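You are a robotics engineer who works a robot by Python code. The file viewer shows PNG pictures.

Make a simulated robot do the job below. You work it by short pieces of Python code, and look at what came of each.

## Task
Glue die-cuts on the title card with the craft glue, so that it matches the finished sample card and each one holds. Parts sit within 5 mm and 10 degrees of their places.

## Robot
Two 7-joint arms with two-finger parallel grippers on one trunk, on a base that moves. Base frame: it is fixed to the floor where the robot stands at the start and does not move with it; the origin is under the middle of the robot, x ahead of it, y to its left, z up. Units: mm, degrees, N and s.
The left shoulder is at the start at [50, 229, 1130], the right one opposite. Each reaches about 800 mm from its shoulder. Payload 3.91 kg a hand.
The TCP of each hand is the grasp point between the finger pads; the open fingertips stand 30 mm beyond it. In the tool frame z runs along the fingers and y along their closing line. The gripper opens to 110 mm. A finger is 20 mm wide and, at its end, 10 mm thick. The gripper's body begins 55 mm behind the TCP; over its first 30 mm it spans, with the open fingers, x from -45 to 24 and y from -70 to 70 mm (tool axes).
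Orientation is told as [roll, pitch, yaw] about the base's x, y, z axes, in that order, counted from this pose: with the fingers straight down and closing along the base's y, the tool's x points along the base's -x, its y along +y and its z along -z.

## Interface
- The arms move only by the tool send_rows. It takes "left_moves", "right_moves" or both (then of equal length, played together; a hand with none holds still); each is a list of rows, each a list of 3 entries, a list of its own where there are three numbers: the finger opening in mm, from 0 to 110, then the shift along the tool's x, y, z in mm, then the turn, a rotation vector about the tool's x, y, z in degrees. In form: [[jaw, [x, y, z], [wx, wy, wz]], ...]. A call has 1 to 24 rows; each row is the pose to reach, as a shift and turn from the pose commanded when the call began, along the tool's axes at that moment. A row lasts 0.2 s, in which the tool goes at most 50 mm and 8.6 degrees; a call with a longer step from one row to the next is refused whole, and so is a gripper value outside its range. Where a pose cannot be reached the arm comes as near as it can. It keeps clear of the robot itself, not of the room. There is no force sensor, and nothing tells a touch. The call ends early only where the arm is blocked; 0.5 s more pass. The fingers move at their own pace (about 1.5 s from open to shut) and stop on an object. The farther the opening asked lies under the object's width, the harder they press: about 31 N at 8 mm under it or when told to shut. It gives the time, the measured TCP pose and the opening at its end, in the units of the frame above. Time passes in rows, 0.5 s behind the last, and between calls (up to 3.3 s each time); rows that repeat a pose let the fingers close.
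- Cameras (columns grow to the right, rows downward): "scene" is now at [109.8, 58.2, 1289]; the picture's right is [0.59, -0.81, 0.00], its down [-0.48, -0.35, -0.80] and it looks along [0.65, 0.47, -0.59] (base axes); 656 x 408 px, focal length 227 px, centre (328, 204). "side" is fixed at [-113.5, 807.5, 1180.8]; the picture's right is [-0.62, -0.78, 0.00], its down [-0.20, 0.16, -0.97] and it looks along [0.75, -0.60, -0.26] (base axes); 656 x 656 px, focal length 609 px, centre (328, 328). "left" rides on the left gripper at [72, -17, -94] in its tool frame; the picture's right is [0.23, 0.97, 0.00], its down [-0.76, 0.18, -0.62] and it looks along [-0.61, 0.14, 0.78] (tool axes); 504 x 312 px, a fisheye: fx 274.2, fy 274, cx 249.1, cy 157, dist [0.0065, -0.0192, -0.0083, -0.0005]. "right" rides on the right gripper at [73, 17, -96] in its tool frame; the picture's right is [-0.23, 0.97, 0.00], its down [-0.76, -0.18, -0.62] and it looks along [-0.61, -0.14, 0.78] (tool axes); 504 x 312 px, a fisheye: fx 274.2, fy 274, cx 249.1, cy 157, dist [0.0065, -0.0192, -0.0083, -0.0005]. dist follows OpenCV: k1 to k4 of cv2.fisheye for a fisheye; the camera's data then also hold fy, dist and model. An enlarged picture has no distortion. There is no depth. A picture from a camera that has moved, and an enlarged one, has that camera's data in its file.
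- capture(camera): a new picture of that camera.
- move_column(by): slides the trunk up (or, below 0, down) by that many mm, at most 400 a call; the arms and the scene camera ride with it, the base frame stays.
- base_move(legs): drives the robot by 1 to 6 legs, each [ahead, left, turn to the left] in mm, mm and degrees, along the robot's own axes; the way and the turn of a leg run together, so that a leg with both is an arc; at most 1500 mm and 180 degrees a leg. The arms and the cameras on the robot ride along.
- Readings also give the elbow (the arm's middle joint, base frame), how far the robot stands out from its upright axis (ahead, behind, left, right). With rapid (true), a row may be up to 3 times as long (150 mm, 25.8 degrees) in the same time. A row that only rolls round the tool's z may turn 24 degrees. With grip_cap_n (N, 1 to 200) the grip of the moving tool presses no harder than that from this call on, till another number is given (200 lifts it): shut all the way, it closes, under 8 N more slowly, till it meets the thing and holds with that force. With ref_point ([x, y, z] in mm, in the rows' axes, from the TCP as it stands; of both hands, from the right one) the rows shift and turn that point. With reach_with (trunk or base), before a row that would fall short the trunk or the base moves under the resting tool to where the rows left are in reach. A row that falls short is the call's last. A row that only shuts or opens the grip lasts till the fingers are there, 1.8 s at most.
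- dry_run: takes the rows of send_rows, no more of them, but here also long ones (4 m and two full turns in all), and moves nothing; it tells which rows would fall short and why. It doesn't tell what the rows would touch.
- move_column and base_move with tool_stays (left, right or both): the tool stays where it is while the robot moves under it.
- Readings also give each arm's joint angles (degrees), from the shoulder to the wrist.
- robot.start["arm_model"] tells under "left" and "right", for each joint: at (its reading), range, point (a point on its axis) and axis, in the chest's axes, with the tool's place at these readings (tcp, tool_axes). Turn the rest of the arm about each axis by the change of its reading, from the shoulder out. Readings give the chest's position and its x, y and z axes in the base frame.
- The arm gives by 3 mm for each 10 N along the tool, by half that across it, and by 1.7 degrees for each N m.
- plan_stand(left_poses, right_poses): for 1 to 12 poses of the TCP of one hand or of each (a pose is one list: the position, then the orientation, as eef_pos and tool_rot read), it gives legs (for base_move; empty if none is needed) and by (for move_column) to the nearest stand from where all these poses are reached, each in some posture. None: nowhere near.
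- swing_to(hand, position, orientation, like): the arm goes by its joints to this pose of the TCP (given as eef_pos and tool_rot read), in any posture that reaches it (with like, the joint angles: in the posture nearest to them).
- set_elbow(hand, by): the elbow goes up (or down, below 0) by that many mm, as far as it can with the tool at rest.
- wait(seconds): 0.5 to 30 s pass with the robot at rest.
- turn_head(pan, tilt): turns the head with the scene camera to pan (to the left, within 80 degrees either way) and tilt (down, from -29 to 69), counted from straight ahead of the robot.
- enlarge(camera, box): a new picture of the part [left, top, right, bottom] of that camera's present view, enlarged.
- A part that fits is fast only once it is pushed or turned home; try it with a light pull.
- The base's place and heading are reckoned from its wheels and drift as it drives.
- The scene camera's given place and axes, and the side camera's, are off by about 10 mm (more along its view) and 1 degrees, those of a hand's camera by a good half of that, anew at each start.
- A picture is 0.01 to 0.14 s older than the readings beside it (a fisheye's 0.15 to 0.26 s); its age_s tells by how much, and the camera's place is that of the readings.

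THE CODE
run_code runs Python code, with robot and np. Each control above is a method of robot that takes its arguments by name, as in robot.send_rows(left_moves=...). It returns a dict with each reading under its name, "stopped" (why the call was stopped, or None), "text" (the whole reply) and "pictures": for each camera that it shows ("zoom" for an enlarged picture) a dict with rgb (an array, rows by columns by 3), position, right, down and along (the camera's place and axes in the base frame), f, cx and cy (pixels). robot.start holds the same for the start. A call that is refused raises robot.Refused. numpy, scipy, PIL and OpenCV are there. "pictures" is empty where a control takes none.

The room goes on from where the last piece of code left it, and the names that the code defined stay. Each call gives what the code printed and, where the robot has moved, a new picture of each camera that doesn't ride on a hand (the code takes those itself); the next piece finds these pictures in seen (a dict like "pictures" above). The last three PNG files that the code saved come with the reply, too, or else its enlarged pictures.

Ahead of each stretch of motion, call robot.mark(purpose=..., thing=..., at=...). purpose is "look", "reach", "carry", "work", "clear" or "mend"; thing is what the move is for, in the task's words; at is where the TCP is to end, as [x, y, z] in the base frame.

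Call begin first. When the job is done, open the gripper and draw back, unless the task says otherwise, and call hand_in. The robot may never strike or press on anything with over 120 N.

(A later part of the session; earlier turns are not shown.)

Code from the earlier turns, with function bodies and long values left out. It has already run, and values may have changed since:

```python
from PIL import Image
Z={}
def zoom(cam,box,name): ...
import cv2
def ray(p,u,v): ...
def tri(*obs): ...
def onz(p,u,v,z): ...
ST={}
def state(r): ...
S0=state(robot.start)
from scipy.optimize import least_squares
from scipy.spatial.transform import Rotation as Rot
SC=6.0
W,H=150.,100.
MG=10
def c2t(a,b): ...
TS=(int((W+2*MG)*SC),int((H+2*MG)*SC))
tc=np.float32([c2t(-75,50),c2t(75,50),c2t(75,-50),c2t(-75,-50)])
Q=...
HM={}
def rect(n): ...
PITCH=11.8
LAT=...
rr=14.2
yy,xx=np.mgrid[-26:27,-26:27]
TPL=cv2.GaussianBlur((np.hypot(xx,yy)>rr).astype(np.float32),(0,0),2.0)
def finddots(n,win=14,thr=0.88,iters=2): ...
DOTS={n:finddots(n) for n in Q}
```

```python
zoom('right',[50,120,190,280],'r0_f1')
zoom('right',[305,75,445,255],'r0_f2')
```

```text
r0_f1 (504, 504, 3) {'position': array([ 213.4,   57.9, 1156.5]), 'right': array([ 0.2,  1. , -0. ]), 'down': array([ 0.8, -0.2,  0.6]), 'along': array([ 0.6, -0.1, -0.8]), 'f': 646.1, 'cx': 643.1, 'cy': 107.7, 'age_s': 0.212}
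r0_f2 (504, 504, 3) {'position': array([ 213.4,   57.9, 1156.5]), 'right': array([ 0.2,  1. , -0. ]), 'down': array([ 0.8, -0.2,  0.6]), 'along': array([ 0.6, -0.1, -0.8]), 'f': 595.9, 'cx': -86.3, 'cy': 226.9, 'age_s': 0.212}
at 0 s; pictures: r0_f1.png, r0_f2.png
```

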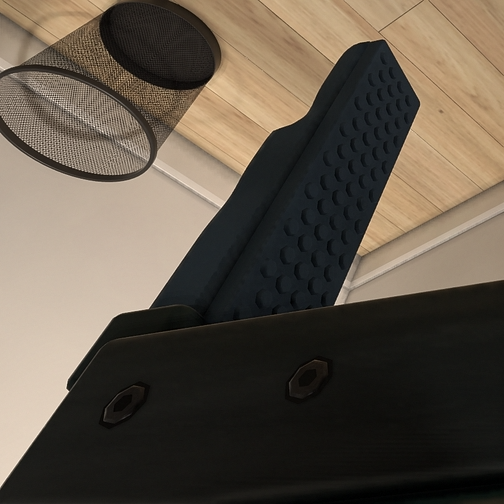

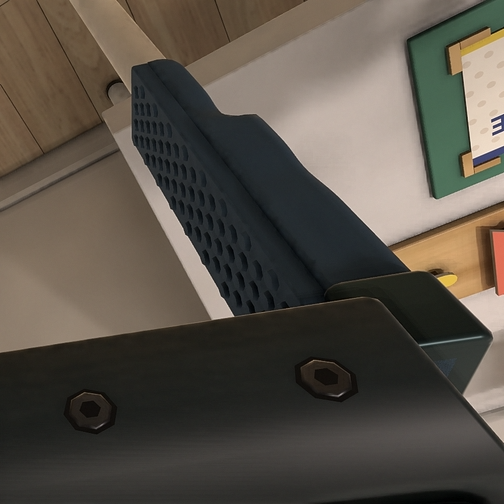

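```python
R0m=np.diag([-1.,1,-1])
def rpy2R(rpy): return Rot.from_euler('xyz',rpy,degrees=True).as_matrix()@R0m
def R2rpy(R): return Rot.from_matrix(R@R0m).as_euler('xyz',degrees=True)
def camR(p):
    M=np.stack([p['right'],p['down'],p['along']],1); U,_,Vt=np.linalg.svd(M); return U@Vt
def rv(v): return Rot.from_rotvec(np.radians(v)).as_matrix()
Q['r0_card']=[(367,167),(175,250),(169,170),(388,66)]
HM['r0_card']=cv2.getPerspectiveTransform(tc,np.float32(Q['r0_card']))
DOTS['r0_card']=finddots('r0_card',win=24,thr=0.8,iters=3)
ST['0']=S0
META={}   # picture -> (camera, state key)
for n in Z: META[n]=({'s':'side','h':'scene','l':'left','r':'right'}[n[0]],'0')
MOUNT={}
for h,p in (('left',Z['l0_card']),('right',Z['r0_card'])):
    Rt=rpy2R(S0[h+'_tool_rot']); MOUNT[h]=(Rt.T@(p['position']-np.array(S0[h+'_eef_pos'])),Rt.T@camR(p))
    print(h,MOUNT[h][0])
# observations: (picture, kind, key, u, v, sigma)
OBS=[]
def tobs(n,h,d,s=1.0):
    for k,(u,v) in d.items(): OBS.append((n,'tool',(h,k),u,v,s*(1.0 if k[0]=='s' else 2.0)))
tobs('s_lfing','left',{'s+2':(255,88),'s+1':(332,82),'s-1':(505,66),'s-2':(572,59),'p--':(481,453),'p+-':(543,465),'p++':(174,546)})
tobs('s_rfing','right',{'s+2':(346,50),'s+1':(398,46),'s-1':(518,34),'s-2':(564,30),'p--':(391,438),'p+-':(476,447),'p++':(210,509)})
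tobs('h_lfing','left',{'s+2':(123,6),'s+1':(167,25),'s-1':(285,75),'s-2':(337,98),'p++':(212,245),'p-+':(258,222)})
tobs('h_rfing','right',{'s+2':(160,99),'s-1':(381,208),'s-2':(464,249)})
tobs('l0_f1','left',{'s-2':(117,390),'s-1':(347,423),'p+-':(243,52)},1.5)
tobs('l0_f2','left',{'s+1':(178,375),'s+2':(345,400),'p++':(101,53),'p-+':(61,117)},1.5)
tobs('r0_f1','right',{'s-2':(123,404),'s-1':(308,380),'p+-':(385,40),'p--':(420,101)},1.5)
tobs('r0_f2','right',{'s+1':(90,411),'s+2':(326,379),'p++':(133,67),'p-+':(132,140)},1.5)
def dobs(n,kind,s=0.5):
    A,B=DOTS[n]; k=max(1,len(A)//20)
    for q,b in list(zip(A,B))[::k]: OBS.append((n,kind,tuple(q),b[0],b[1],s))
for n in ('l0_card','s_card','h_card','r0_card'): dobs(n,'card')
for n in ('s_sample','h_sample'): dobs(n,'sample',0.7)
def pobs(name,*o,s=1.2):
    for n,u,v in o: OBS.append((n,'pt',name,u,v,s))
pobs('tip',('s_glue',313,86),('h_glue',337,108))
pobs('camlens',('s_p2',364,276),('h_tray1',279,193),('l0_tray',377,257),('r0_card',319,266),('h_lfing',534,288))
pobs('doily',('s_p1',482,191),('h_tray2',427,211))
pobs('htip',('s_p1',403,281),('h_tray2',261,215))
pobs('b1',('s_p1',367,377),('h_tray2',108,239),('h_tray1',544,305))
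pobs('b2',('s_p1',308,412),('h_tray2',50,231),('h_tray1',487,296))
pobs('b3',('s_p1',43,342),('h_tray2',112,106),('h_tray1',548,171),('s_p2',532,76))
pobs('b4',('s_p1',106,310),('h_tray2',165,114),('h_tray1',601,179),('s_p2',596,41))
PAR={}; PRI={}
def addp(k,v,s=None):
    if k not in PAR: PAR[k]=np.array(v,float)
    if s is not None: PRI[k]=(np.array(v,float),np.array(s,float))
addp('c_side',np.zeros(6),[10,10,15,1,1,1]); addp('c_scene',np.zeros(6),[10,10,15,1,1,1])
addp('c_left',np.zeros(6),[5,5,7,.6,.6,.6]); addp('c_right',np.zeros(6),[5,5,7,.6,.6,.6])
addp('screw',[22,32,56,-62],[10,20,20,20]); addp('pad',[10,0,30],[0.7,0.7,0.3])
addp('card',[447,445,800,21]); addp('scale',[1,1],[.05,.05]); addp('sample',[726,554,875,0,-60,21])
def toolpose(P,h,sk):
    d=P['t_%s_%s'%(h,sk)]; s=ST[sk]
    t,R=np.array(s[h+'_eef_pos'])+d[:3],rv(d[3:])@rpy2R(s[h+'_tool_rot'])
    return tw(P,sk,t,R)
BASEK={}  # state key -> base-correction parameter (None: the working frame)
def tw(P,sk,t,R):
    k=BASEK.get(sk)
    if k is None: return t,R
    b=P[k]; Rb=rv([0,0,b[2]]); return Rb@t+np.array([b[0],b[1],0]),Rb@R
def campose(P,n):
    c,sk=META[n]; d=P['c_'+c]; p=Z[n]
    if c in('left','right'):
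        t,R=toolpose(P,c,sk); o,Rc=t+R@MOUNT[c][0],R@MOUNT[c][1]
    else:
        o,Rc=np.array(p['position'],float),camR(p)
        if c=='scene':
            if 'h_'+sk in P: o=o+P['h_'+sk][:3]; Rc=rv(P['h_'+sk][3:])@Rc
            o,Rc=tw(P,sk,o,Rc)
        else: o,Rc=tw(P,'0',o,Rc)
    return o+Rc@d[:3],Rc@rv(d[3:])
def cardR(yaw): return rv([0,0,yaw])@np.array([[0,1,0],[-1,0,0],[0,0,1.]])
def cardpt(P,a,b,h=0): return P['card'][:3]+cardR(P['card'][3])@np.array([a*P['scale'][0],b*P['scale'][1],h])
def sampR(P): return Rot.from_euler('xyz',P['sample'][3:],degrees=True).as_matrix()@cardR(0)
def toolpt(P,k,op):
    if k[0]=='s': s=P['screw']; return np.array([s[0],(1 if k[1]=='+' else -1)*s[int(k[2])],s[3]])
    p=P['pad']; return np.array([p[0]*(1 if k[1]=='+' else -1),(op/2+p[1])*(1 if k[2]=='+' else -1),p[2]])
def resid(P):
    cp={};tp={};out=[]
    Rk=cardR(P['card'][3]);Rs=sampR(P)
    for n,kind,key,u,v,s in OBS:
        if n not in cp: cp[n]=campose(P,n)
        o,Rc=cp[n]; sk=META[n][1]
        if kind=='tool':
            if (key[0],sk) not in tp: tp[key[0],sk]=toolpose(P,key[0],sk)
            t,R=tp[key[0],sk]; X=t+R@toolpt(P,key[1],ST[sk][key[0]+'_opening'])
        elif kind=='card': X=P['card'][:3]+Rk@np.array([key[0]*P['scale'][0],key[1]*P['scale'][1],0])
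        elif kind=='sample': X=P['sample'][:3]+Rs@np.array([key[0]*P['scale'][0],key[1]*P['scale'][1],0])
        else: X=P['p_'+key]
        x=Rc.T@(X-o); p=Z[n]
        out+=[(p['f']*x[0]/x[2]+p['cx']-0.5-u)/s,(p['f']*x[1]/x[2]+p['cy']-0.5-v)/s]
    for k,(v,s) in PRI.items(): out+=list((P[k]-v)/s)
    return np.array(out)
TSIG=[1,1,.6,.1,.1,.1]
def solve(show=True):
    for n,kind,key,u,v,s in OBS:
        c,sk=META[n]
        if c in('left','right'): addp('t_%s_%s'%(c,sk),np.zeros(6),TSIG)
        if kind=='tool': addp('t_%s_%s'%(key[0],sk),np.zeros(6),TSIG)
        if kind=='pt' and 'p_'+key not in PAR: addp('p_'+key,onz(n,u,v,820))
    ks=list(PAR); ix=np.cumsum([0]+[len(PAR[k]) for k in ks])
    un=lambda x:{k:x[ix[i]:ix[i+1]] for i,k in enumerate(ks)}
    r=least_squares(lambda x:resid(un(x)),np.concatenate([PAR[k] for k in ks]),loss='soft_l1',f_scale=2,x_scale='jac',max_nfev=40)
    PAR.update({k:v.copy() for k,v in un(r.x).items()})
    global SD
    SD=un(np.sqrt(np.diag(np.linalg.pinv(r.jac.T@r.jac))))
    e=resid(PAR)[:2*len(OBS)].reshape(-1,2)
    print('rms',np.sqrt((e**2).mean()))
    for o,q in zip(OBS,e):
        if np.abs(q).max()>2.5: print(' off',o[:3],q)
    if show:
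        for k in ks: print(k,np.round(PAR[k],3).tolist(),'+-',np.round(SD[k],2).tolist())
solve()
```

```text
r0_card 76 dots rms 0.07
left [ 69.  -16.2 -93.9]
right [ 71.3  15.9 -97.2]
rms 0.35637470372776925
c_side [7.439, 4.772, 5.285, -0.305, 0.185, 0.509] +- [1.66, 1.01, 2.99, 0.07, 0.1, 0.07]
c_scene [1.419, -0.823, -4.151, 1.053, -0.293, -0.341] +- [1.0, 0.84, 1.61, 0.08, 0.1, 0.08]
c_left [-9.13, -3.866, -16.597, -0.02, 0.175, -0.336] +- [0.2, 0.41, 0.73, 0.13, 0.09, 0.09]
c_right [3.117, -2.619, -1.691, 0.245, 0.374, 0.221] +- [0.19, 0.4, 0.69, 0.14, 0.1, 0.08]
screw [23.174, 25.083, 45.709, -63.884] +- [0.3, 0.13, 0.22, 0.52]
pad [9.661, 0.672, 30.001] +- [0.18, 0.3, 0.3]
card [442.44, 445.222, 806.601, 21.089] +- [1.1, 1.24, 1.1, 0.1]
scale [1.014, 1.016] +- [0.0, 0.0]
sample [716.587, 550.957, 884.66, -0.046, -60.099, 21.148] +- [2.02, 1.74, 1.08, 0.16, 0.2, 0.16]
t_left_0 [0.301, -0.275, -0.053, 0.0, -0.002, 0.032] +- [0.79, 0.97, 0.46, 0.07, 0.09, 0.09]
t_right_0 [-0.265, 0.356, 0.065, 0.033, 0.012, -0.023] +- [0.79, 0.99, 0.46, 0.07, 0.09, 0.09]
p_tip [510.778, 268.756, 903.589] +- [1.23, 0.92, 0.88]
p_camlens [566.169, 536.758, 819.072] +- [1.55, 1.61, 1.17]
p_doily [654.582, 331.163, 818.609] +- [1.81, 1.15, 1.23]
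p_htip [616.42, 378.191, 818.674] +- [1.67, 1.21, 1.21]
p_b1 [572.386, 414.26, 818.968] +- [1.5, 1.25, 1.16]
p_b2 [564.506, 434.159, 818.8] +- [1.48, 1.3, 1.16]
p_b3 [639.389, 463.266, 818.566] +- [1.76, 1.43, 1.21]
p_b4 [646.663, 443.078, 819.056] +- [1.77, 1.38, 1.21]
at 0 s; pictures: none, as the robot has not moved
```

```python
addp('scale',[1.0165,1.0165],[.0005,.0005]); solve(False)
print(PAR['card'],PAR['c_left'])
def proj(n,X):
    o,Rc=campose(PAR,n); p=Z[n]; x=(np.asarray(X)-o)@Rc
    return np.stack([p['f']*x[...,0]/x[...,2]+p['cx']-0.5,p['f']*x[...,1]/x[...,2]+p['cy']-0.5],-1)
def cray(n,u,v):
    o,Rc=campose(PAR,n); p=Z[n]; d=Rc@np.array([(u+.5-p['cx'])/p['f'],(v+.5-p['cy'])/p['f'],1]); return o,d/np.linalg.norm(d)
def conz(n,u,v,z):
    o,d=cray(n,u,v); return o+d*(z-o[2])/d[2]
def ctri(*obs):
    A=np.zeros((3,3));b=np.zeros(3);rs=[]
    for n,u,v in obs:
        o,d=cray(n,u,v);M=np.eye(3)-np.outer(d,d);A+=M;b+=M@o;rs.append((o,M))
    X=np.linalg.solve(A,b)
    return X,[round(float(np.linalg.norm(M@(X-o))),2) for o,M in rs]
def ortho(n,O,R,a0,a1,b0,b1,sc=6,h=0,grid=0):
    a,b=np.meshgrid(a0+np.arange(int((a1-a0)*sc))/sc,b1-np.arange(int((b1-b0)*sc))/sc)
    X=O+a[...,None]*R[:,0]+b[...,None]*R[:,1]+h*R[:,2]
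    uv=proj(n,X).astype(np.float32)
    im=cv2.remap(Z[n]['rgb'],uv[...,0],uv[...,1],cv2.INTER_CUBIC)
    if grid:
        for g in np.arange(np.ceil(a0/grid)*grid,a1,grid):
            x=int(round((g-a0)*sc)); im[::3,x]=(255,0,255); cv2.putText(im,'%d'%g,(x+2,12),0,.4,(255,0,255),1)
        for g in np.arange(np.ceil(b0/grid)*grid,b1,grid):
            y=min(int(round((b1-g)*sc)),im.shape[0]-1); im[y,::3]=(255,0,255); cv2.putText(im,'%d'%g,(2,y-2),0,.4,(255,0,255),1)
    return im
def save(im,name): Image.fromarray(im).save(name+'.png')
Os,Rs=PAR['sample'][:3],sampR(PAR)
for h,nm in((3,'a'),(6,'b')):
    A=ortho('s_sample',Os,Rs,-80,80,-55,55,6,h); B=ortho('h_sample',Os,Rs,-80,80,-55,55,6,h)
    save(((A.astype(int)+B)//2).astype(np.uint8),nm)
```

```text
rms 0.3618190675414251
[442.5 445.7 806.1  21.1] [ -9.2  -3.7 -16.9   0.    0.2  -0.3]
at 0 s; pictures: a.png, b.png
```

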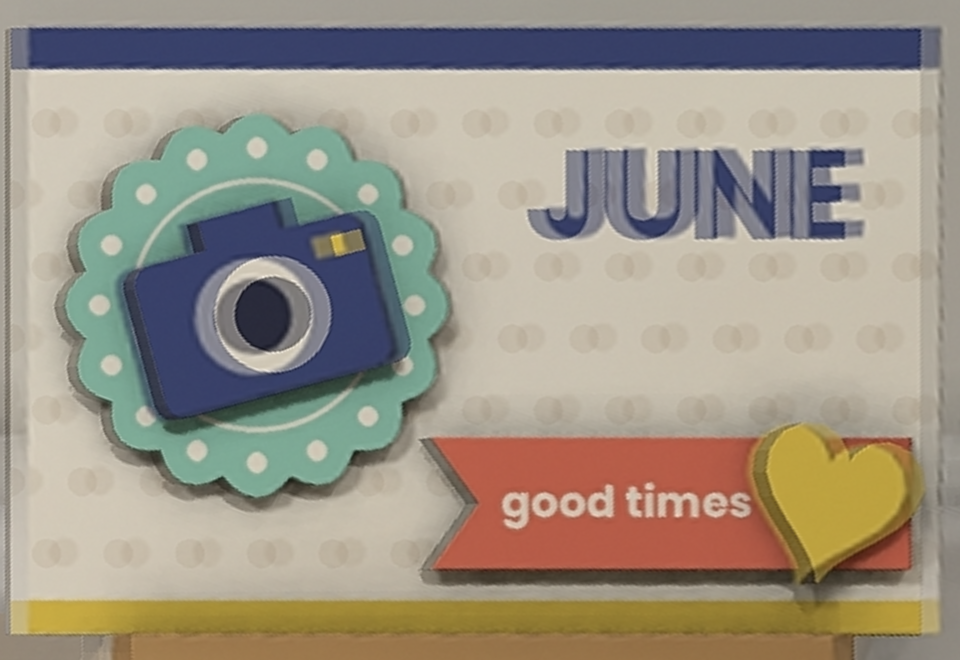

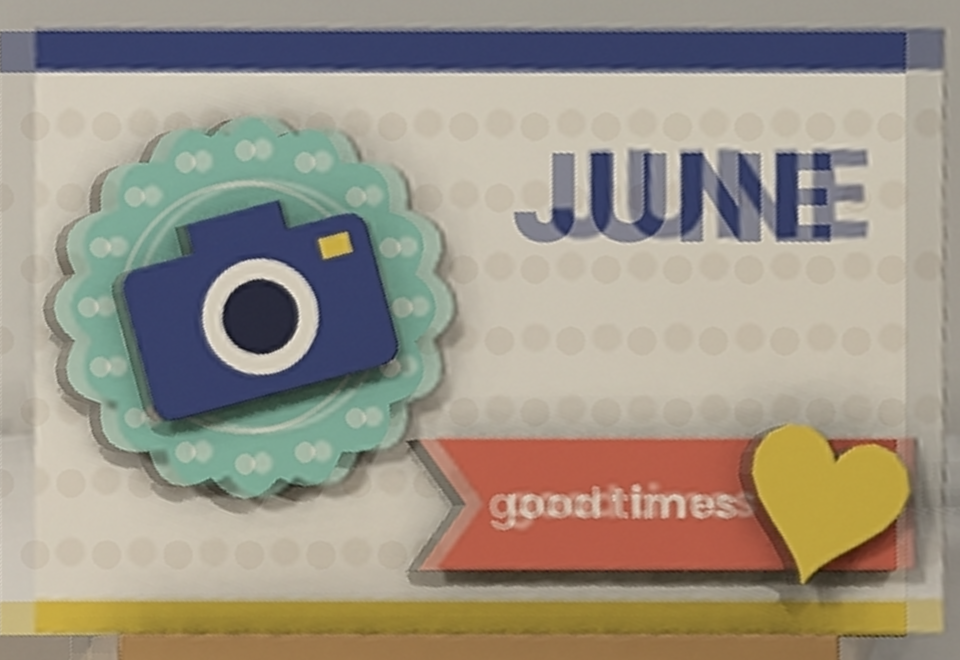

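```python
Ok,Rk=PAR['card'][:3].copy(),cardR(PAR['card'][3])
for k in PAR:
    if k.startswith('p_'): print(k,Rk.T@(PAR[k]-Ok))
hz=12.2
A=ortho('s_p1',Ok,Rk,10,230,80,220,4.5,hz,10);B=ortho('h_tray2',Ok,Rk,10,230,80,220,4.5,hz,10)
save(((A.astype(int)+B)//2).astype(np.uint8),'a')
A=ortho('s_p2',Ok,Rk,-130,40,100,200,6,hz,10);B=ortho('l0_tray',Ok,Rk,-130,40,100,200,6,hz,10)
save(((A.astype(int)+B)//2).astype(np.uint8),'b')
# bottle profile in the vertical plane through its tip
tip=PAR['p_tip']; o,_=campose(PAR,'s_glue'); d=tip-o; d[2]=0; d/=np.linalg.norm(d)
Rv=np.stack([np.cross(d,[0,0,1]),[0,0,1],-d],1)
save(ortho('s_glue',np.array([tip[0],tip[1],800]),Rv,-40,40,-15,115,6,0,10),'c')
# table edges
for q in [(379,293),(389,186),(95,227)]:
    pass
for nm,(u,v) in {'near right corner':(433,421),'near edge':(300,575)}.items():
    Z['s_full']=robot.start['pictures']['side'];META['s_full']=('side','0')
    X=conz('s_full',u,v,801.5); print(nm,X,Rk.T@(X-Ok))
```

```text
p_tip [189.6   0.4  97.1]
p_camlens [-41.  148.6  12.4]
p_doily [183.1 157.2  11.9]
p_htip [125.4 138.4  12. ]
p_b1 [ 75.8 110.3  12.3]
p_b2 [ 54.3 110.1  12.2]
p_b3 [ 54.1 190.6  11.9]
p_b4 [ 75.6 190.1  12.4]
near right corner [435.4 156.4 801.5] [ 267.4 -110.6   -4.6]
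near edge [281.3 515.5 801.5] [-123.1 -125.3   -4.6]
at 0 s; pictures: a.png, b.png, c.png
```

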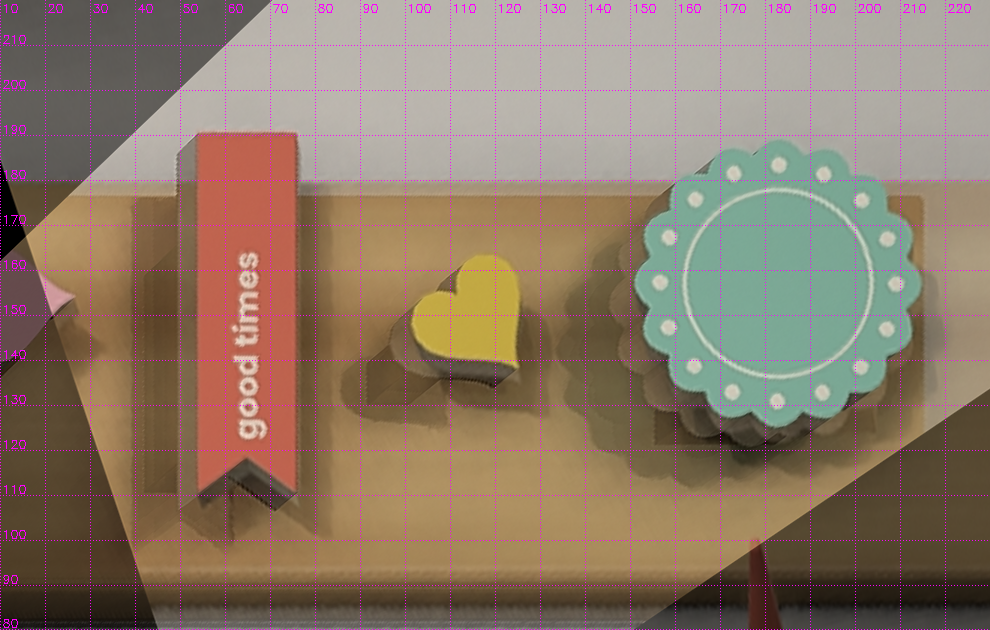

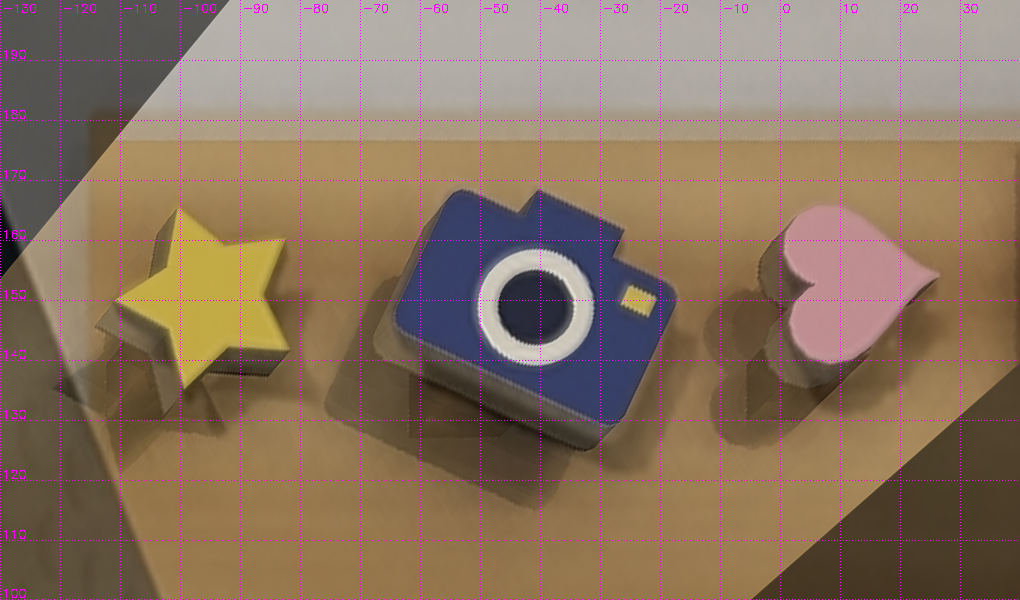

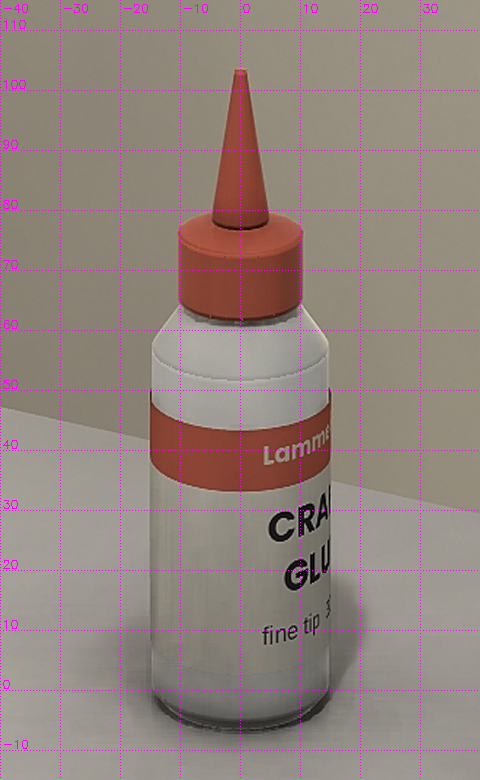

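```python
Z['h_full']=robot.start['pictures']['scene'];META['h_full']=('scene','0')
K=lambda X:Rk.T@(np.asarray(X)-Ok)
for n,u,v in [('h_glue',602,10),('h_glue',581,230),('h_all',556,128),('h_all',545,280),('h_card',0,333),('h_card',250,400),('h_all',0,342),('h_all',250,400),('h_full',95,227),('s_p1',656,143),('s_p1',100,27)]:
    print(n,u,v,K(conz(n,u,v,801.3)))
print('leg foot',K(conz('h_full',346,381,0)),K(conz('h_full',238,274,0)))
X,e=ctri(('s_full',456,168),('h_full',210,153)); t,R=toolpose(PAR,'left','0'); print('left cam box',R.T@(X-t),e)
for h,n in(('left','l0_card'),('right','r0_card')):
    o,Rc=campose(PAR,n); t,R=toolpose(PAR,h,'0'); print(h,'cam',R.T@(o-t))
for o in [(('s_card',95,466),('h_card',224,70),('l0_card',406,350)),(('s_card',545,361),('h_card',470,314),('l0_card',72,197)),(('s_card',330,546),('h_card',105,234),('l0_card',421,154))]:
    X,e=ctri(*o); print('bracket',K(X),e)
zoom('side',[300,20,500,220],'s_wrist'); META['s_wrist']=('side','0')
t,R=toolpose(PAR,'left','0')
Rv=np.stack([R[:,0],-R[:,2],R[:,1]],1)
save(np.concatenate([ortho('s_wrist',t,Rv,-80,130,30,260,2.6,0,20),ortho('s_wrist',t,Rv,-80,130,30,260,2.6,-28,20)],1),'a')
```

```text
h_glue 602 10 [274.5 213.5  -4.8]
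h_glue 581 230 [275.4  74.7  -4.8]
h_all 556 128 [271.4 407.   -4.8]
h_all 545 280 [277.3 102.3  -4.8]
h_card 0 333 [ -99.6 -111.5   -4.8]
h_card 250 400 [  12.7 -115.2   -4.8]
h_all 0 342 [-193.9 -111.2   -4.8]
h_all 250 400 [  49.7 -110.7   -4.8]
h_full 95 227 [-630.8 -112.6   -4.8]
s_p1 656 143 [270.  161.2  -4.8]
s_p1 100 27 [269.4 370.2  -4.8]
leg foot [ 228.2  -57.8 -806.1] [-602.7  338.5 -806.1]
left cam box [  81.3  -17.4 -113.6] [0.58, 0.58]
left cam [  80.   -28.2 -104.8]
right cam [ 73.7  19.7 -97.2]
bracket [-83.1  56.2   1.6] [0.4, 0.51, 0.71]
bracket [ 82.2 -56.5   0.6] [0.3, 0.53, 0.71]
bracket [-82.3 -57.    1.9] [0.06, 0.31, 0.34]
s_wrist (656, 656, 3) {'position': array([-113.5,  807.5, 1180.8]), 'right': array([-0.6, -0.8,  0. ]), 'down': array([-0.2,  0.2, -1. ]), 'along': array([ 0.8, -0.6, -0.3]), 'f': 1998.6, 'cx': 91.8, 'cy': 1010.2, 'age_s': 0.104}
at 0 s; pictures: s_wrist.png, a.png
```

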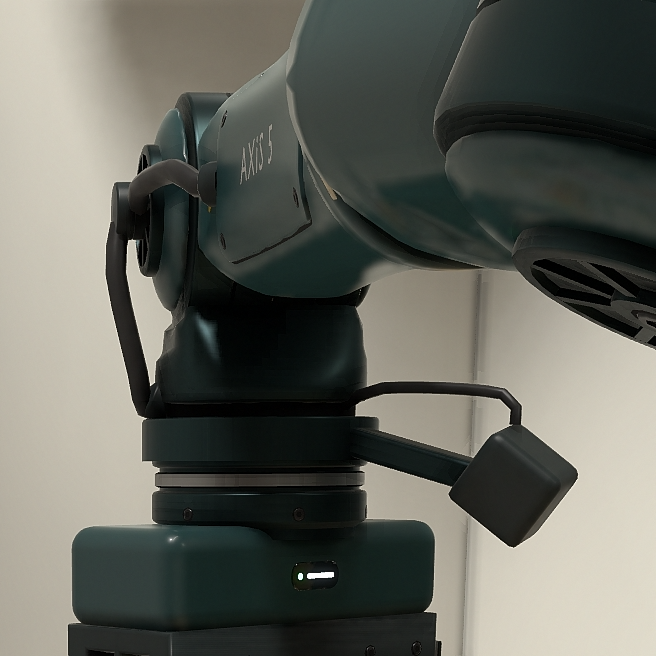

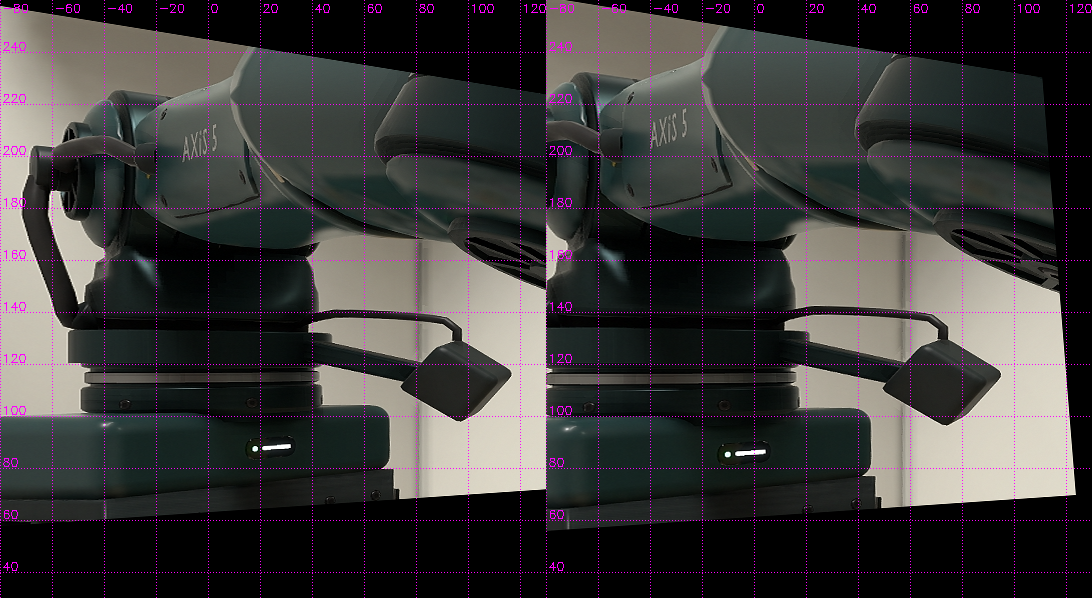

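```python
AM=robot.start['arm_model']
def fk(h,q):
    m=AM[h]; R=np.eye(3); t=np.zeros(3); pts=[]
    for i in range(7):
        ax=np.array(m['axis'][i]); ax=ax/np.linalg.norm(ax); p=np.array(m['point'][i]); pts.append(R@p+t)
        Ri=rv(ax*(q[i]-m['at'][i])); t=t+R@(p-Ri@p); R=R@Ri
    return R@np.array(m['tcp'])+t,R@np.array(m['tool_axes']).T,np.array(pts)
def ik(h,p,Rt,q0,chest):
    o,yaw=chest; Rc=rv([0,0,yaw]); p=Rc.T@(p-o); Rt=Rc.T@Rt; q=np.array(q0,float); rg=np.array(AM[h]['range'])
    def f(x):
        a,B,_=fk(h,x); return np.r_[a-p,200*Rot.from_matrix(B@Rt.T).as_rotvec(),0.01*(x-q)]
    r=least_squares(f,np.clip(q,rg[:,0]+1,rg[:,1]-1),bounds=(rg[:,0]+.5,rg[:,1]-.5),max_nfev=30)
    return r.x,np.linalg.norm(r.fun[:6]),Rc@fk(h,r.x)[2][3]+o
Wd=lambda a,b,h=0:Ok+Rk@np.array([a,b,h],float)
YAW=float(PAR['card'][3])
def down(rel): return rpy2R([0,0,YAW+rel])
def sideR(gam,pitch,roll=0):
    # fingers point to -a turned by gam toward +b, pitched down; roll 0 = camera below
    return rv([0,0,YAW+90-gam])@rv([0,-(90-pitch),0])@R0m@rv([0,0,roll])
def path(h,poses,q0,chest,n=4):
    q=np.array(q0,float); o,yaw=chest; a,B,_=fk(h,q); Rc=rv([0,0,yaw]); a=Rc@a+o; B=Rc@B
    for nm,p,Rt in poses:
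        w=Rot.from_matrix(B.T@Rt).as_rotvec(degrees=True)
        for s in np.arange(1,n+1)/n: q,e,el=ik(h,a+(p-a)*s,B@rv(w*s),q,chest)
        print(' %-10s'%nm,q.round(0),'err %.1f'%e,'elbow',K(el).round(0)); a,B=p,Rt
chest=(np.array([97,173,1130.]),12)
LP=[('doily',Wd(183,157,40),down(-11.25)),('doily>',Wd(-37,4,31),down(-11.25)),('banner',Wd(65,150,40),down(0)),('banner>',Wd(32,-29,31),down(-90)),
('cam',Wd(-41,149,40),down(-26.5)),('cam>',Wd(-36.5,2,34),down(14)),('heart',Wd(114,150,40),down(0)),('heart>',Wd(59,-28,34),down(-54.5))]
path('left',LP,S0['left_joint angles'],chest)
for sg in (1,-1):
  RP=[('pre',Wd(270,-20,60),sideR(15,15)),('bottle',Wd(203,-4,35),sideR(15,15)),('lift',Wd(203,-4,120),sideR(15,15)),('half',Wd(150,-20,130),sideR(20,15,90*sg)),('glue',Wd(-55,10,70),sideR(25,15,180*sg)),('glue2',Wd(40,-20,70),sideR(25,15,180*sg))]
  path('right',RP,S0['right_joint angles'],chest)
print(robot.plan_stand(left_poses=[[*map(float,p),*map(float,R2rpy(R))] for _,p,R in LP],right_poses=[[*map(float,p),*map(float,R2rpy(R))] for _,p,R in RP]))
```

```text
doily      [-65. 146.  48. 101. 105. -38.  55.] err 149.6 elbow [-206.  -65.  422.]
 doily>     [-62. 140.  33. 116.  95. -47.  61.] err 0.0 elbow [-241.  -84.  424.]
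 banner     [-65. 146.  42.  96. 109. -44.  57.] err 75.5 elbow [-207.  -65.  421.]
 banner>    [-65. 146.  40. 121.  91. -48.  -3.] err 10.3 elbow [-207.  -65.  420.]
 cam        [-65. 146.  33.  87. 118. -48.  16.] err 24.0 elbow [-209.  -65.  418.]
 cam>       [-57. 146.  25. 116. 101. -40.  85.] err 0.0 elbow [-214.  -81.  452.]
 heart      [-65. 146.  45.  98. 107. -42.  62.] err 103.6 elbow [-206.  -65.  421.]
 heart>     [-65. 146.  43. 121.  92. -48.  33.] err 25.8 elbow [-207.  -65.  421.]
 pre        [  88.   47. -130.  103. -148.  -32. -145.] err 0.0 elbow [ 614. -223.  305.]
 bottle     [  79.   37. -122.   98. -143.  -25. -150.] err 0.0 elbow [ 577. -188.  266.]
 lift       [  93.   41. -124.  109. -142.  -21. -142.] err 0.0 elbow [ 592. -196.  327.]
 half       [  88.   37. -117.  116.  -87.  -10. -106.] err 0.0 elbow [ 576. -181.  308.]
 glue       [  72.   -0. -109.   87.  -26.  -19.  -76.] err 0.0 elbow [ 390. -115.  221.]
 glue2      [  71.   18. -109.  105.  -32.  -19.  -78.] err 0.0 elbow [ 486. -140.  221.]
 pre        [  88.   47. -130.  103. -148.  -32. -145.] err 0.0 elbow [ 614. -223.  305.]
 bottle     [  79.   37. -122.   98. -143.  -25. -150.] err 0.0 elbow [ 577. -188.  266.]
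 lift       [  93.   41. -124.  109. -142.  -21. -142.] err 0.0 elbow [ 592. -196.  327.]
 half       [ 114.   24. -128.  118. -163.    6. -171.] err 88.6 elbow [ 519. -159.  429.]
 glue       [ 139.  -22. -130.  113. -163.   35. -171.] err 224.7 elbow [ 264. -193.  526.]
 glue2      [ 144.  -22. -132.  126. -163.   47. -171.] err 205.1 elbow [ 261. -211.  542.]
{'stopped': None, 'text': 'legs: [[150.0, 150.0, 0.0]]\nby: 0.0', 'legs': [[150.0, 150.0, 0.0]], 'by': 0.0, 'pictures': {}}
at 0 s; pictures: scene, side
```

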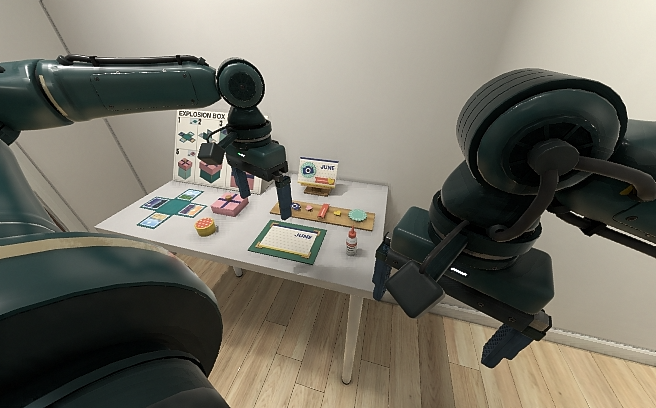

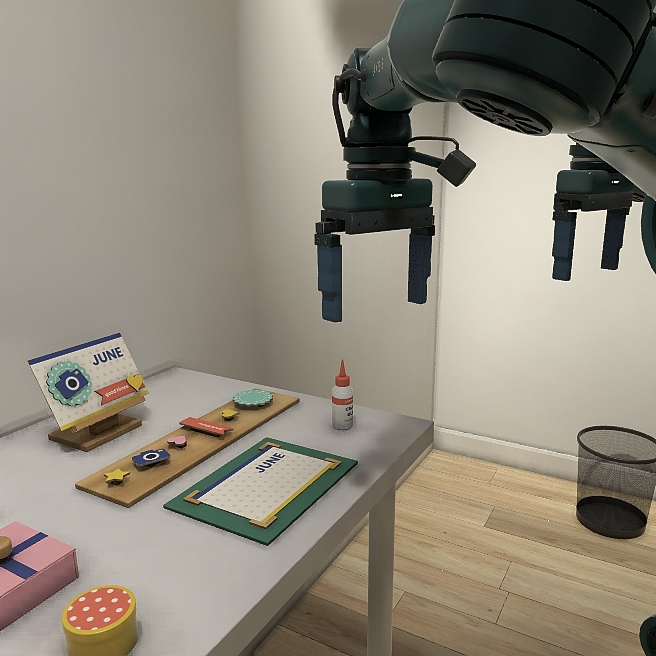

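```python
chest=(np.array([85,205,1130.]),0)
path('left',LP,[90,10,80,70,0,90,0],chest)
for sg in (1,-1):
  RP=[('pre',Wd(270,-20,60),sideR(15,15)),('bottle',Wd(203,-4,35),sideR(15,15)),('lift',Wd(203,-4,120),sideR(15,15)),('half',Wd(150,-20,130),sideR(20,15,90*sg)),('glue',Wd(-55,10,70),sideR(25,15,180*sg)),('glue2',Wd(40,-20,70),sideR(25,15,180*sg))]
  path('right',RP,S0['right_joint angles'],chest,n=10)
def rowto(t0,Ra,p,Rt,jaw): return [float(jaw),[float(x) for x in Ra.T@(p-t0)],[float(x) for x in Rot.from_matrix(Ra.T@Rt).as_rotvec(degrees=True)]]
off=np.array([85,205,0])
t0,Ra=np.array(S0['left_eef_pos']),rpy2R(S0['left_tool_rot'])
print(robot.dry_run(left_moves=[rowto(t0,Ra,p-off+[0,0,40],R,80) for _,p,R in LP])['text'])
```

```text
doily      [102. -22. 146.  54.  51.  64. 171.] err 36.9 elbow [105. -61. 367.]
 doily>     [119. -22. 146. 122.  86.  45. 105.] err 24.5 elbow [ 96. -85. 450.]
 banner     [111. -22. 146.  81.  56.  52. 165.] err 10.3 elbow [101. -72. 413.]
 banner>    [117. -22. 146. 121.  87.  55.  27.] err 80.2 elbow [ 97. -82. 442.]
 cam        [110. -18. 138.  92.  66.  51. 118.] err 0.0 elbow [ 82. -55. 413.]
 cam>       [120. -22. 146. 123.  86.  45. 131.] err 25.5 elbow [ 95. -86. 453.]
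 heart      [108. -22. 146.  71.  54.  58. 171.] err 27.0 elbow [103. -67. 397.]
 heart>     [117. -22. 146. 117.  85.  59.  67.] err 97.4 elbow [ 98. -81. 439.]
 pre        [  96.   26. -142.   90. -138.  -47. -146.] err 0.0 elbow [ 548. -237.  336.]
 bottle     [  89.   18. -137.   86. -134.  -40. -149.] err 0.0 elbow [ 514. -208.  303.]
 lift       [ 102.   22. -136.   96. -133.  -37. -143.] err 0.0 elbow [ 527. -222.  369.]
 half       [ 106.   15. -138.  106. -102.  -32.  -77.] err 0.0 elbow [ 496. -204.  393.]
 glue       [  80.  -11. -119.   81.  -58.  -16.  -35.] err 0.0 elbow [ 362. -154.  261.]
 glue2      [  82.    7. -120.   98.  -65.  -18.  -35.] err 0.0 elbow [ 454. -178.  269.]
 pre        [  96.   26. -142.   90. -138.  -47. -146.] err 0.0 elbow [ 548. -237.  336.]
 bottle     [  89.   18. -137.   86. -134.  -40. -149.] err 0.0 elbow [ 514. -208.  303.]
 lift       [ 102.   22. -136.   96. -133.  -37. -143.] err 0.0 elbow [ 527. -222.  369.]
 half       [ 112.   15. -126.  107. -163.   -8. -171.] err 91.5 elbow [ 492. -212.  424.]
 glue       [ 145.  -22. -122.  115. -163.   30. -171.] err 253.7 elbow [ 264. -249.  547.]
 glue2      [ 150.  -22. -125.  126. -163.   40. -171.] err 233.2 elbow [ 257. -267.  560.]
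left hand would fall short: row 1, 2, 3, 7, 8 (row 1: joint 1, 2 at its end (1 is at the shoulder); short by 104.0 mm and 2.0 degrees; another posture of the arm reaches the last pose; with reach_with the robot looks for a place from which the rows are in reach)
at 0 s; pictures: scene, side
```

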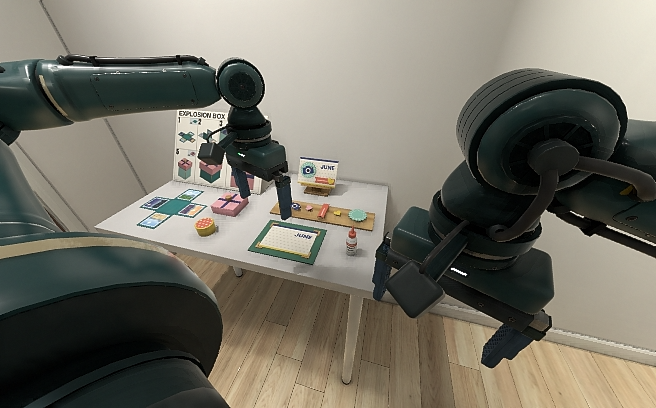

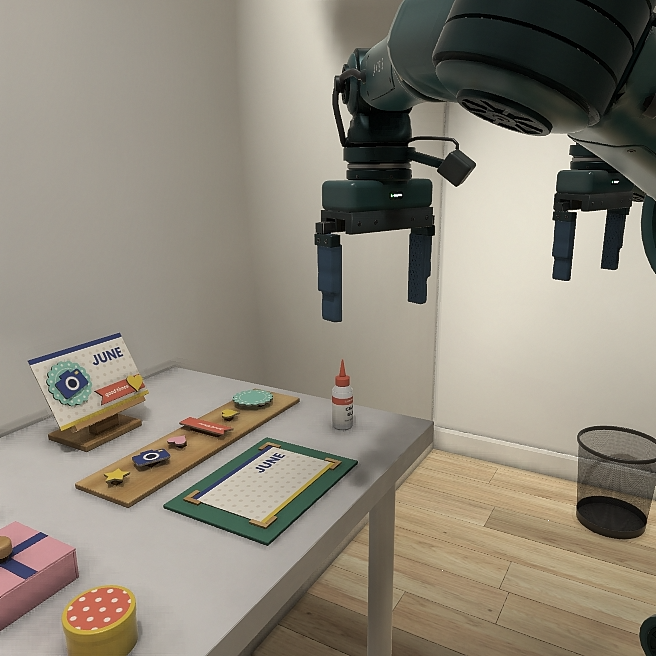

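```python
q,e,el=ik('left',Wd(183,157,90),down(-11.25),[90,15,-85,60,90,-95,0],chest); print(q,e,K(el))
path('left',LP,q,chest)
qL=q.copy()
# joint-space path from the start posture
for s in np.linspace(0,1,9):
    a,B,pts=fk('left',np.array(S0['left_joint angles'])*(1-s)+qL*s); print(K(a+chest[0]).round(0),B[:,2].round(2),K(pts[3]+chest[0]).round(0))
```

```text
[ 83.3  21.6 -86.7  66.7  84.  -88.4  54.8] 0.002802628840695446 [-83.1  17.3 290.7]
 doily      [ 79.  21. -88.  64.  82. -83.  54.] err 0.0 elbow [-79.  14. 267.]
 doily>     [ 73.  69. -92. 125.  74. -79.  67.] err 0.0 elbow [-320.  -75.  286.]
 banner     [ 78.  42. -88.  84.  81. -82.  64.] err 0.0 elbow [-193.    1.  272.]
 banner>    [ 77.  56. -97. 126.  73. -80.   3.] err 0.0 elbow [-263.  -31.  279.]
 cam        [ 79.  58. -91.  92.  84. -79.  29.] err 0.0 elbow [-272.  -35.  288.]
 cam>       [ 74.  69. -93. 125.  75. -79.  93.] err 0.0 elbow [-320.  -75.  287.]
 heart      [ 79.  34. -90.  78.  82. -82.  66.] err 0.0 elbow [-149.   11.  272.]
 heart>     [ 77.  51. -96. 124.  74. -81.  41.] err 0.0 elbow [-237.  -17.  275.]
[-134.   24.  249.] [ 0. -0. -1.] [-365. -169.  431.]
[-155.   53.  219.] [ 0.1 -0.2 -1. ] [-382. -171.  372.]
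[-152.   77.  177.] [ 0.1 -0.3 -0.9] [-380. -157.  314.]
[-120.   99.  133.] [ 0.  -0.4 -0.9] [-358. -130.  264.]
[-65. 117.  96.] [-0.  -0.5 -0.9] [-320.  -93.  231.]
[  3. 128.  73.] [-0.1 -0.5 -0.9] [-269.  -54.  216.]
[ 72. 136.  64.] [-0.1 -0.4 -0.9] [-210.  -19.  223.]
[134. 143.  69.] [-0.1 -0.2 -1. ] [-146.    7.  250.]
[183. 157.  90.] [-0. -0. -1.] [-83.  17. 291.]
at 0 s; pictures: none, as the robot has not moved
```

```python
robot.mark(purpose='reach',thing='craft glue and die-cuts',at=[370,247,1059])
r=robot.base_move(legs=[[85,205,0]])
print(r['text']); ST['1']=state(r)
```

```text
t: 2.7
left_eef_pos: [417.4, 575.5, 1055.3]
left_tool_rot: [-0.1, 0.0, -0.2]
left_opening: 110.0
left_joint angles: [0.6, 109.4, 11.4, 120.5, 112.7, -90.0, 32.4]
left_elbow: [154.0, 722.4, 1235.9]
right_eef_pos: [371.1, 241.7, 1059.8]
right_tool_rot: [0.0, -0.1, -0.1]
right_opening: 110.0
right_joint angles: [93.6, 4.4, -70.1, 111.1, -79.0, 107.4, -71.0]
right_elbow: [443.6, -35.6, 1156.7]
trunk travel left (down, up): [-350.0, 153.0]
robot x, y, heading: [86.5, 203.9, -0.1]
stands out: [419.0, 295.0, 592.0, 300.0]
chest position: [85.3, 202.2, 1130.3]
chest axes: [[1.0, -0.0016, -0.0002], [0.0016, 1.0, -0.0002], [0.0002, 0.0002, 1.0]]
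head pan, tilt: [35.9, 36.4]
at 3 s; pictures: scene, side
```

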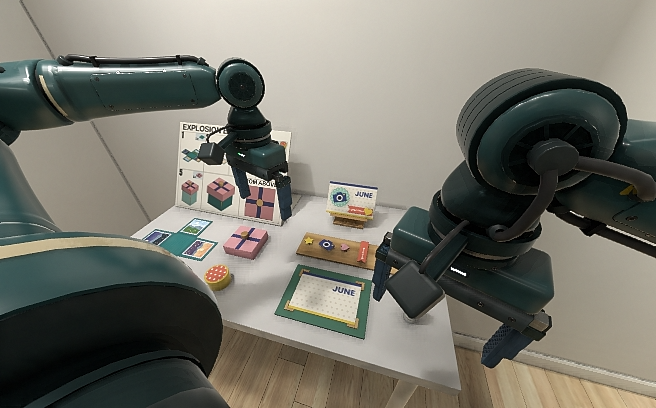

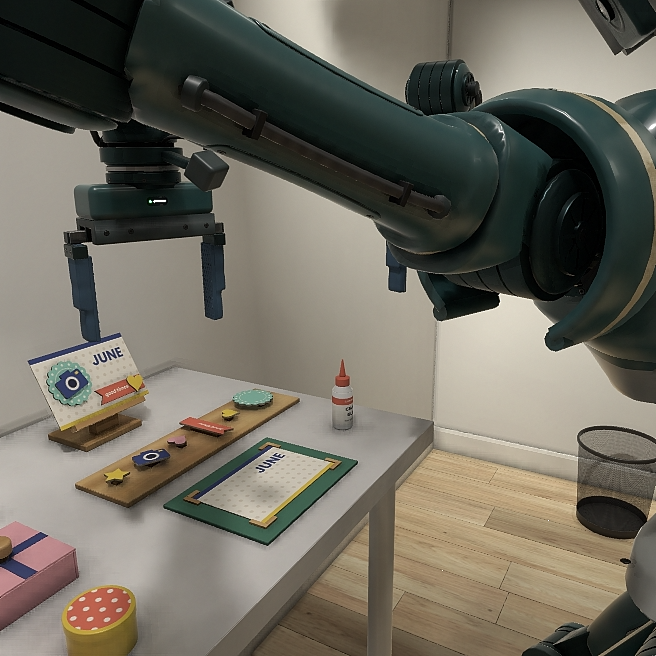

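```python
BASEK['0']='b0'; addp('b0',np.zeros(3),[8,8,1])
CUR='1'
def shot(cam,pts,name,pad=6,sk=None):
    """enlarge the part of cam's view that holds the world points pts"""
    sk=sk or CUR
    p=robot.capture(camera=cam)['pictures'][cam]; Z['_f']=p; META['_f']=(cam,sk)
    if cam in('left','right'): addp('t_%s_%s'%(cam,sk),np.zeros(6),TSIG)
    o,Rc=campose(PAR,'_f'); x=(np.asarray(pts,float)-o)@Rc
    if p.get('model')=='fisheye':
        r_=np.hypot(x[:,0],x[:,1]); th=np.arctan2(r_,x[:,2]); k=p['dist']; td=th*(1+k[0]*th**2+k[1]*th**4+k[2]*th**6+k[3]*th**8)
        uv=np.stack([p['f']*td*x[:,0]/r_+p['cx'],p['fy']*td*x[:,1]/r_+p['cy']],1)
    else: uv=np.stack([p['f']*x[:,0]/x[:,2]+p['cx'],p['f']*x[:,1]/x[:,2]+p['cy']],1)
    h,w=p['rgb'].shape[:2]
    box=[int(max(0,uv[:,0].min()-pad)),int(max(0,uv[:,1].min()-pad)),int(min(w,uv[:,0].max()+pad)),int(min(h,uv[:,1].max()+pad))]
    if box[2]-box[0]<8 or box[3]-box[1]<8: print(name,'out of view',box); return None
    Z[name]=robot.enlarge(camera=cam,box=box)['pictures']['zoom']; META[name]=(cam,sk)
    return Z[name]['rgb']
def cardcorners(): return np.array([cardpt(PAR,a,b) for a,b in[(-75,50),(75,50),(75,-50),(-75,-50)]])
def cardshot(cam,name,win=26):
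    if shot(cam,cardcorners(),name) is None: return
    HM[name]=cv2.getPerspectiveTransform(tc,np.float32(proj(name,cardcorners())))
    DOTS[name]=finddots(name,win=win,thr=0.85,iters=3)
    if DOTS[name] is not None: dobs(name,'card')
PAR['b0'][:]=[0,-1,0]
for cam,n in(('scene','h1_card'),('left','l1_card'),('right','r1_card')): cardshot(cam,n)
zoom('side',[55,205,235,350],'s1_lfing'); META['s1_lfing']=('side','1')
save(rect('l1_card'),'a'); save(rect('r1_card'),'b')
```

```text
h1_card 56 dots rms 0.19
l1_card 56 dots rms 0.20
r1_card few dots 0
s1_lfing (656, 656, 3) {'position': array([-113.5,  807.5, 1180.8]), 'right': array([-0.6, -0.8,  0. ]), 'down': array([-0.2,  0.2, -1. ]), 'along': array([ 0.8, -0.6, -0.3]), 'f': 2220.7, 'cx': 994.9, 'cy': 512.0, 'age_s': 0.098}
at 3 s; pictures: s1_lfing.png, a.png, b.png
```

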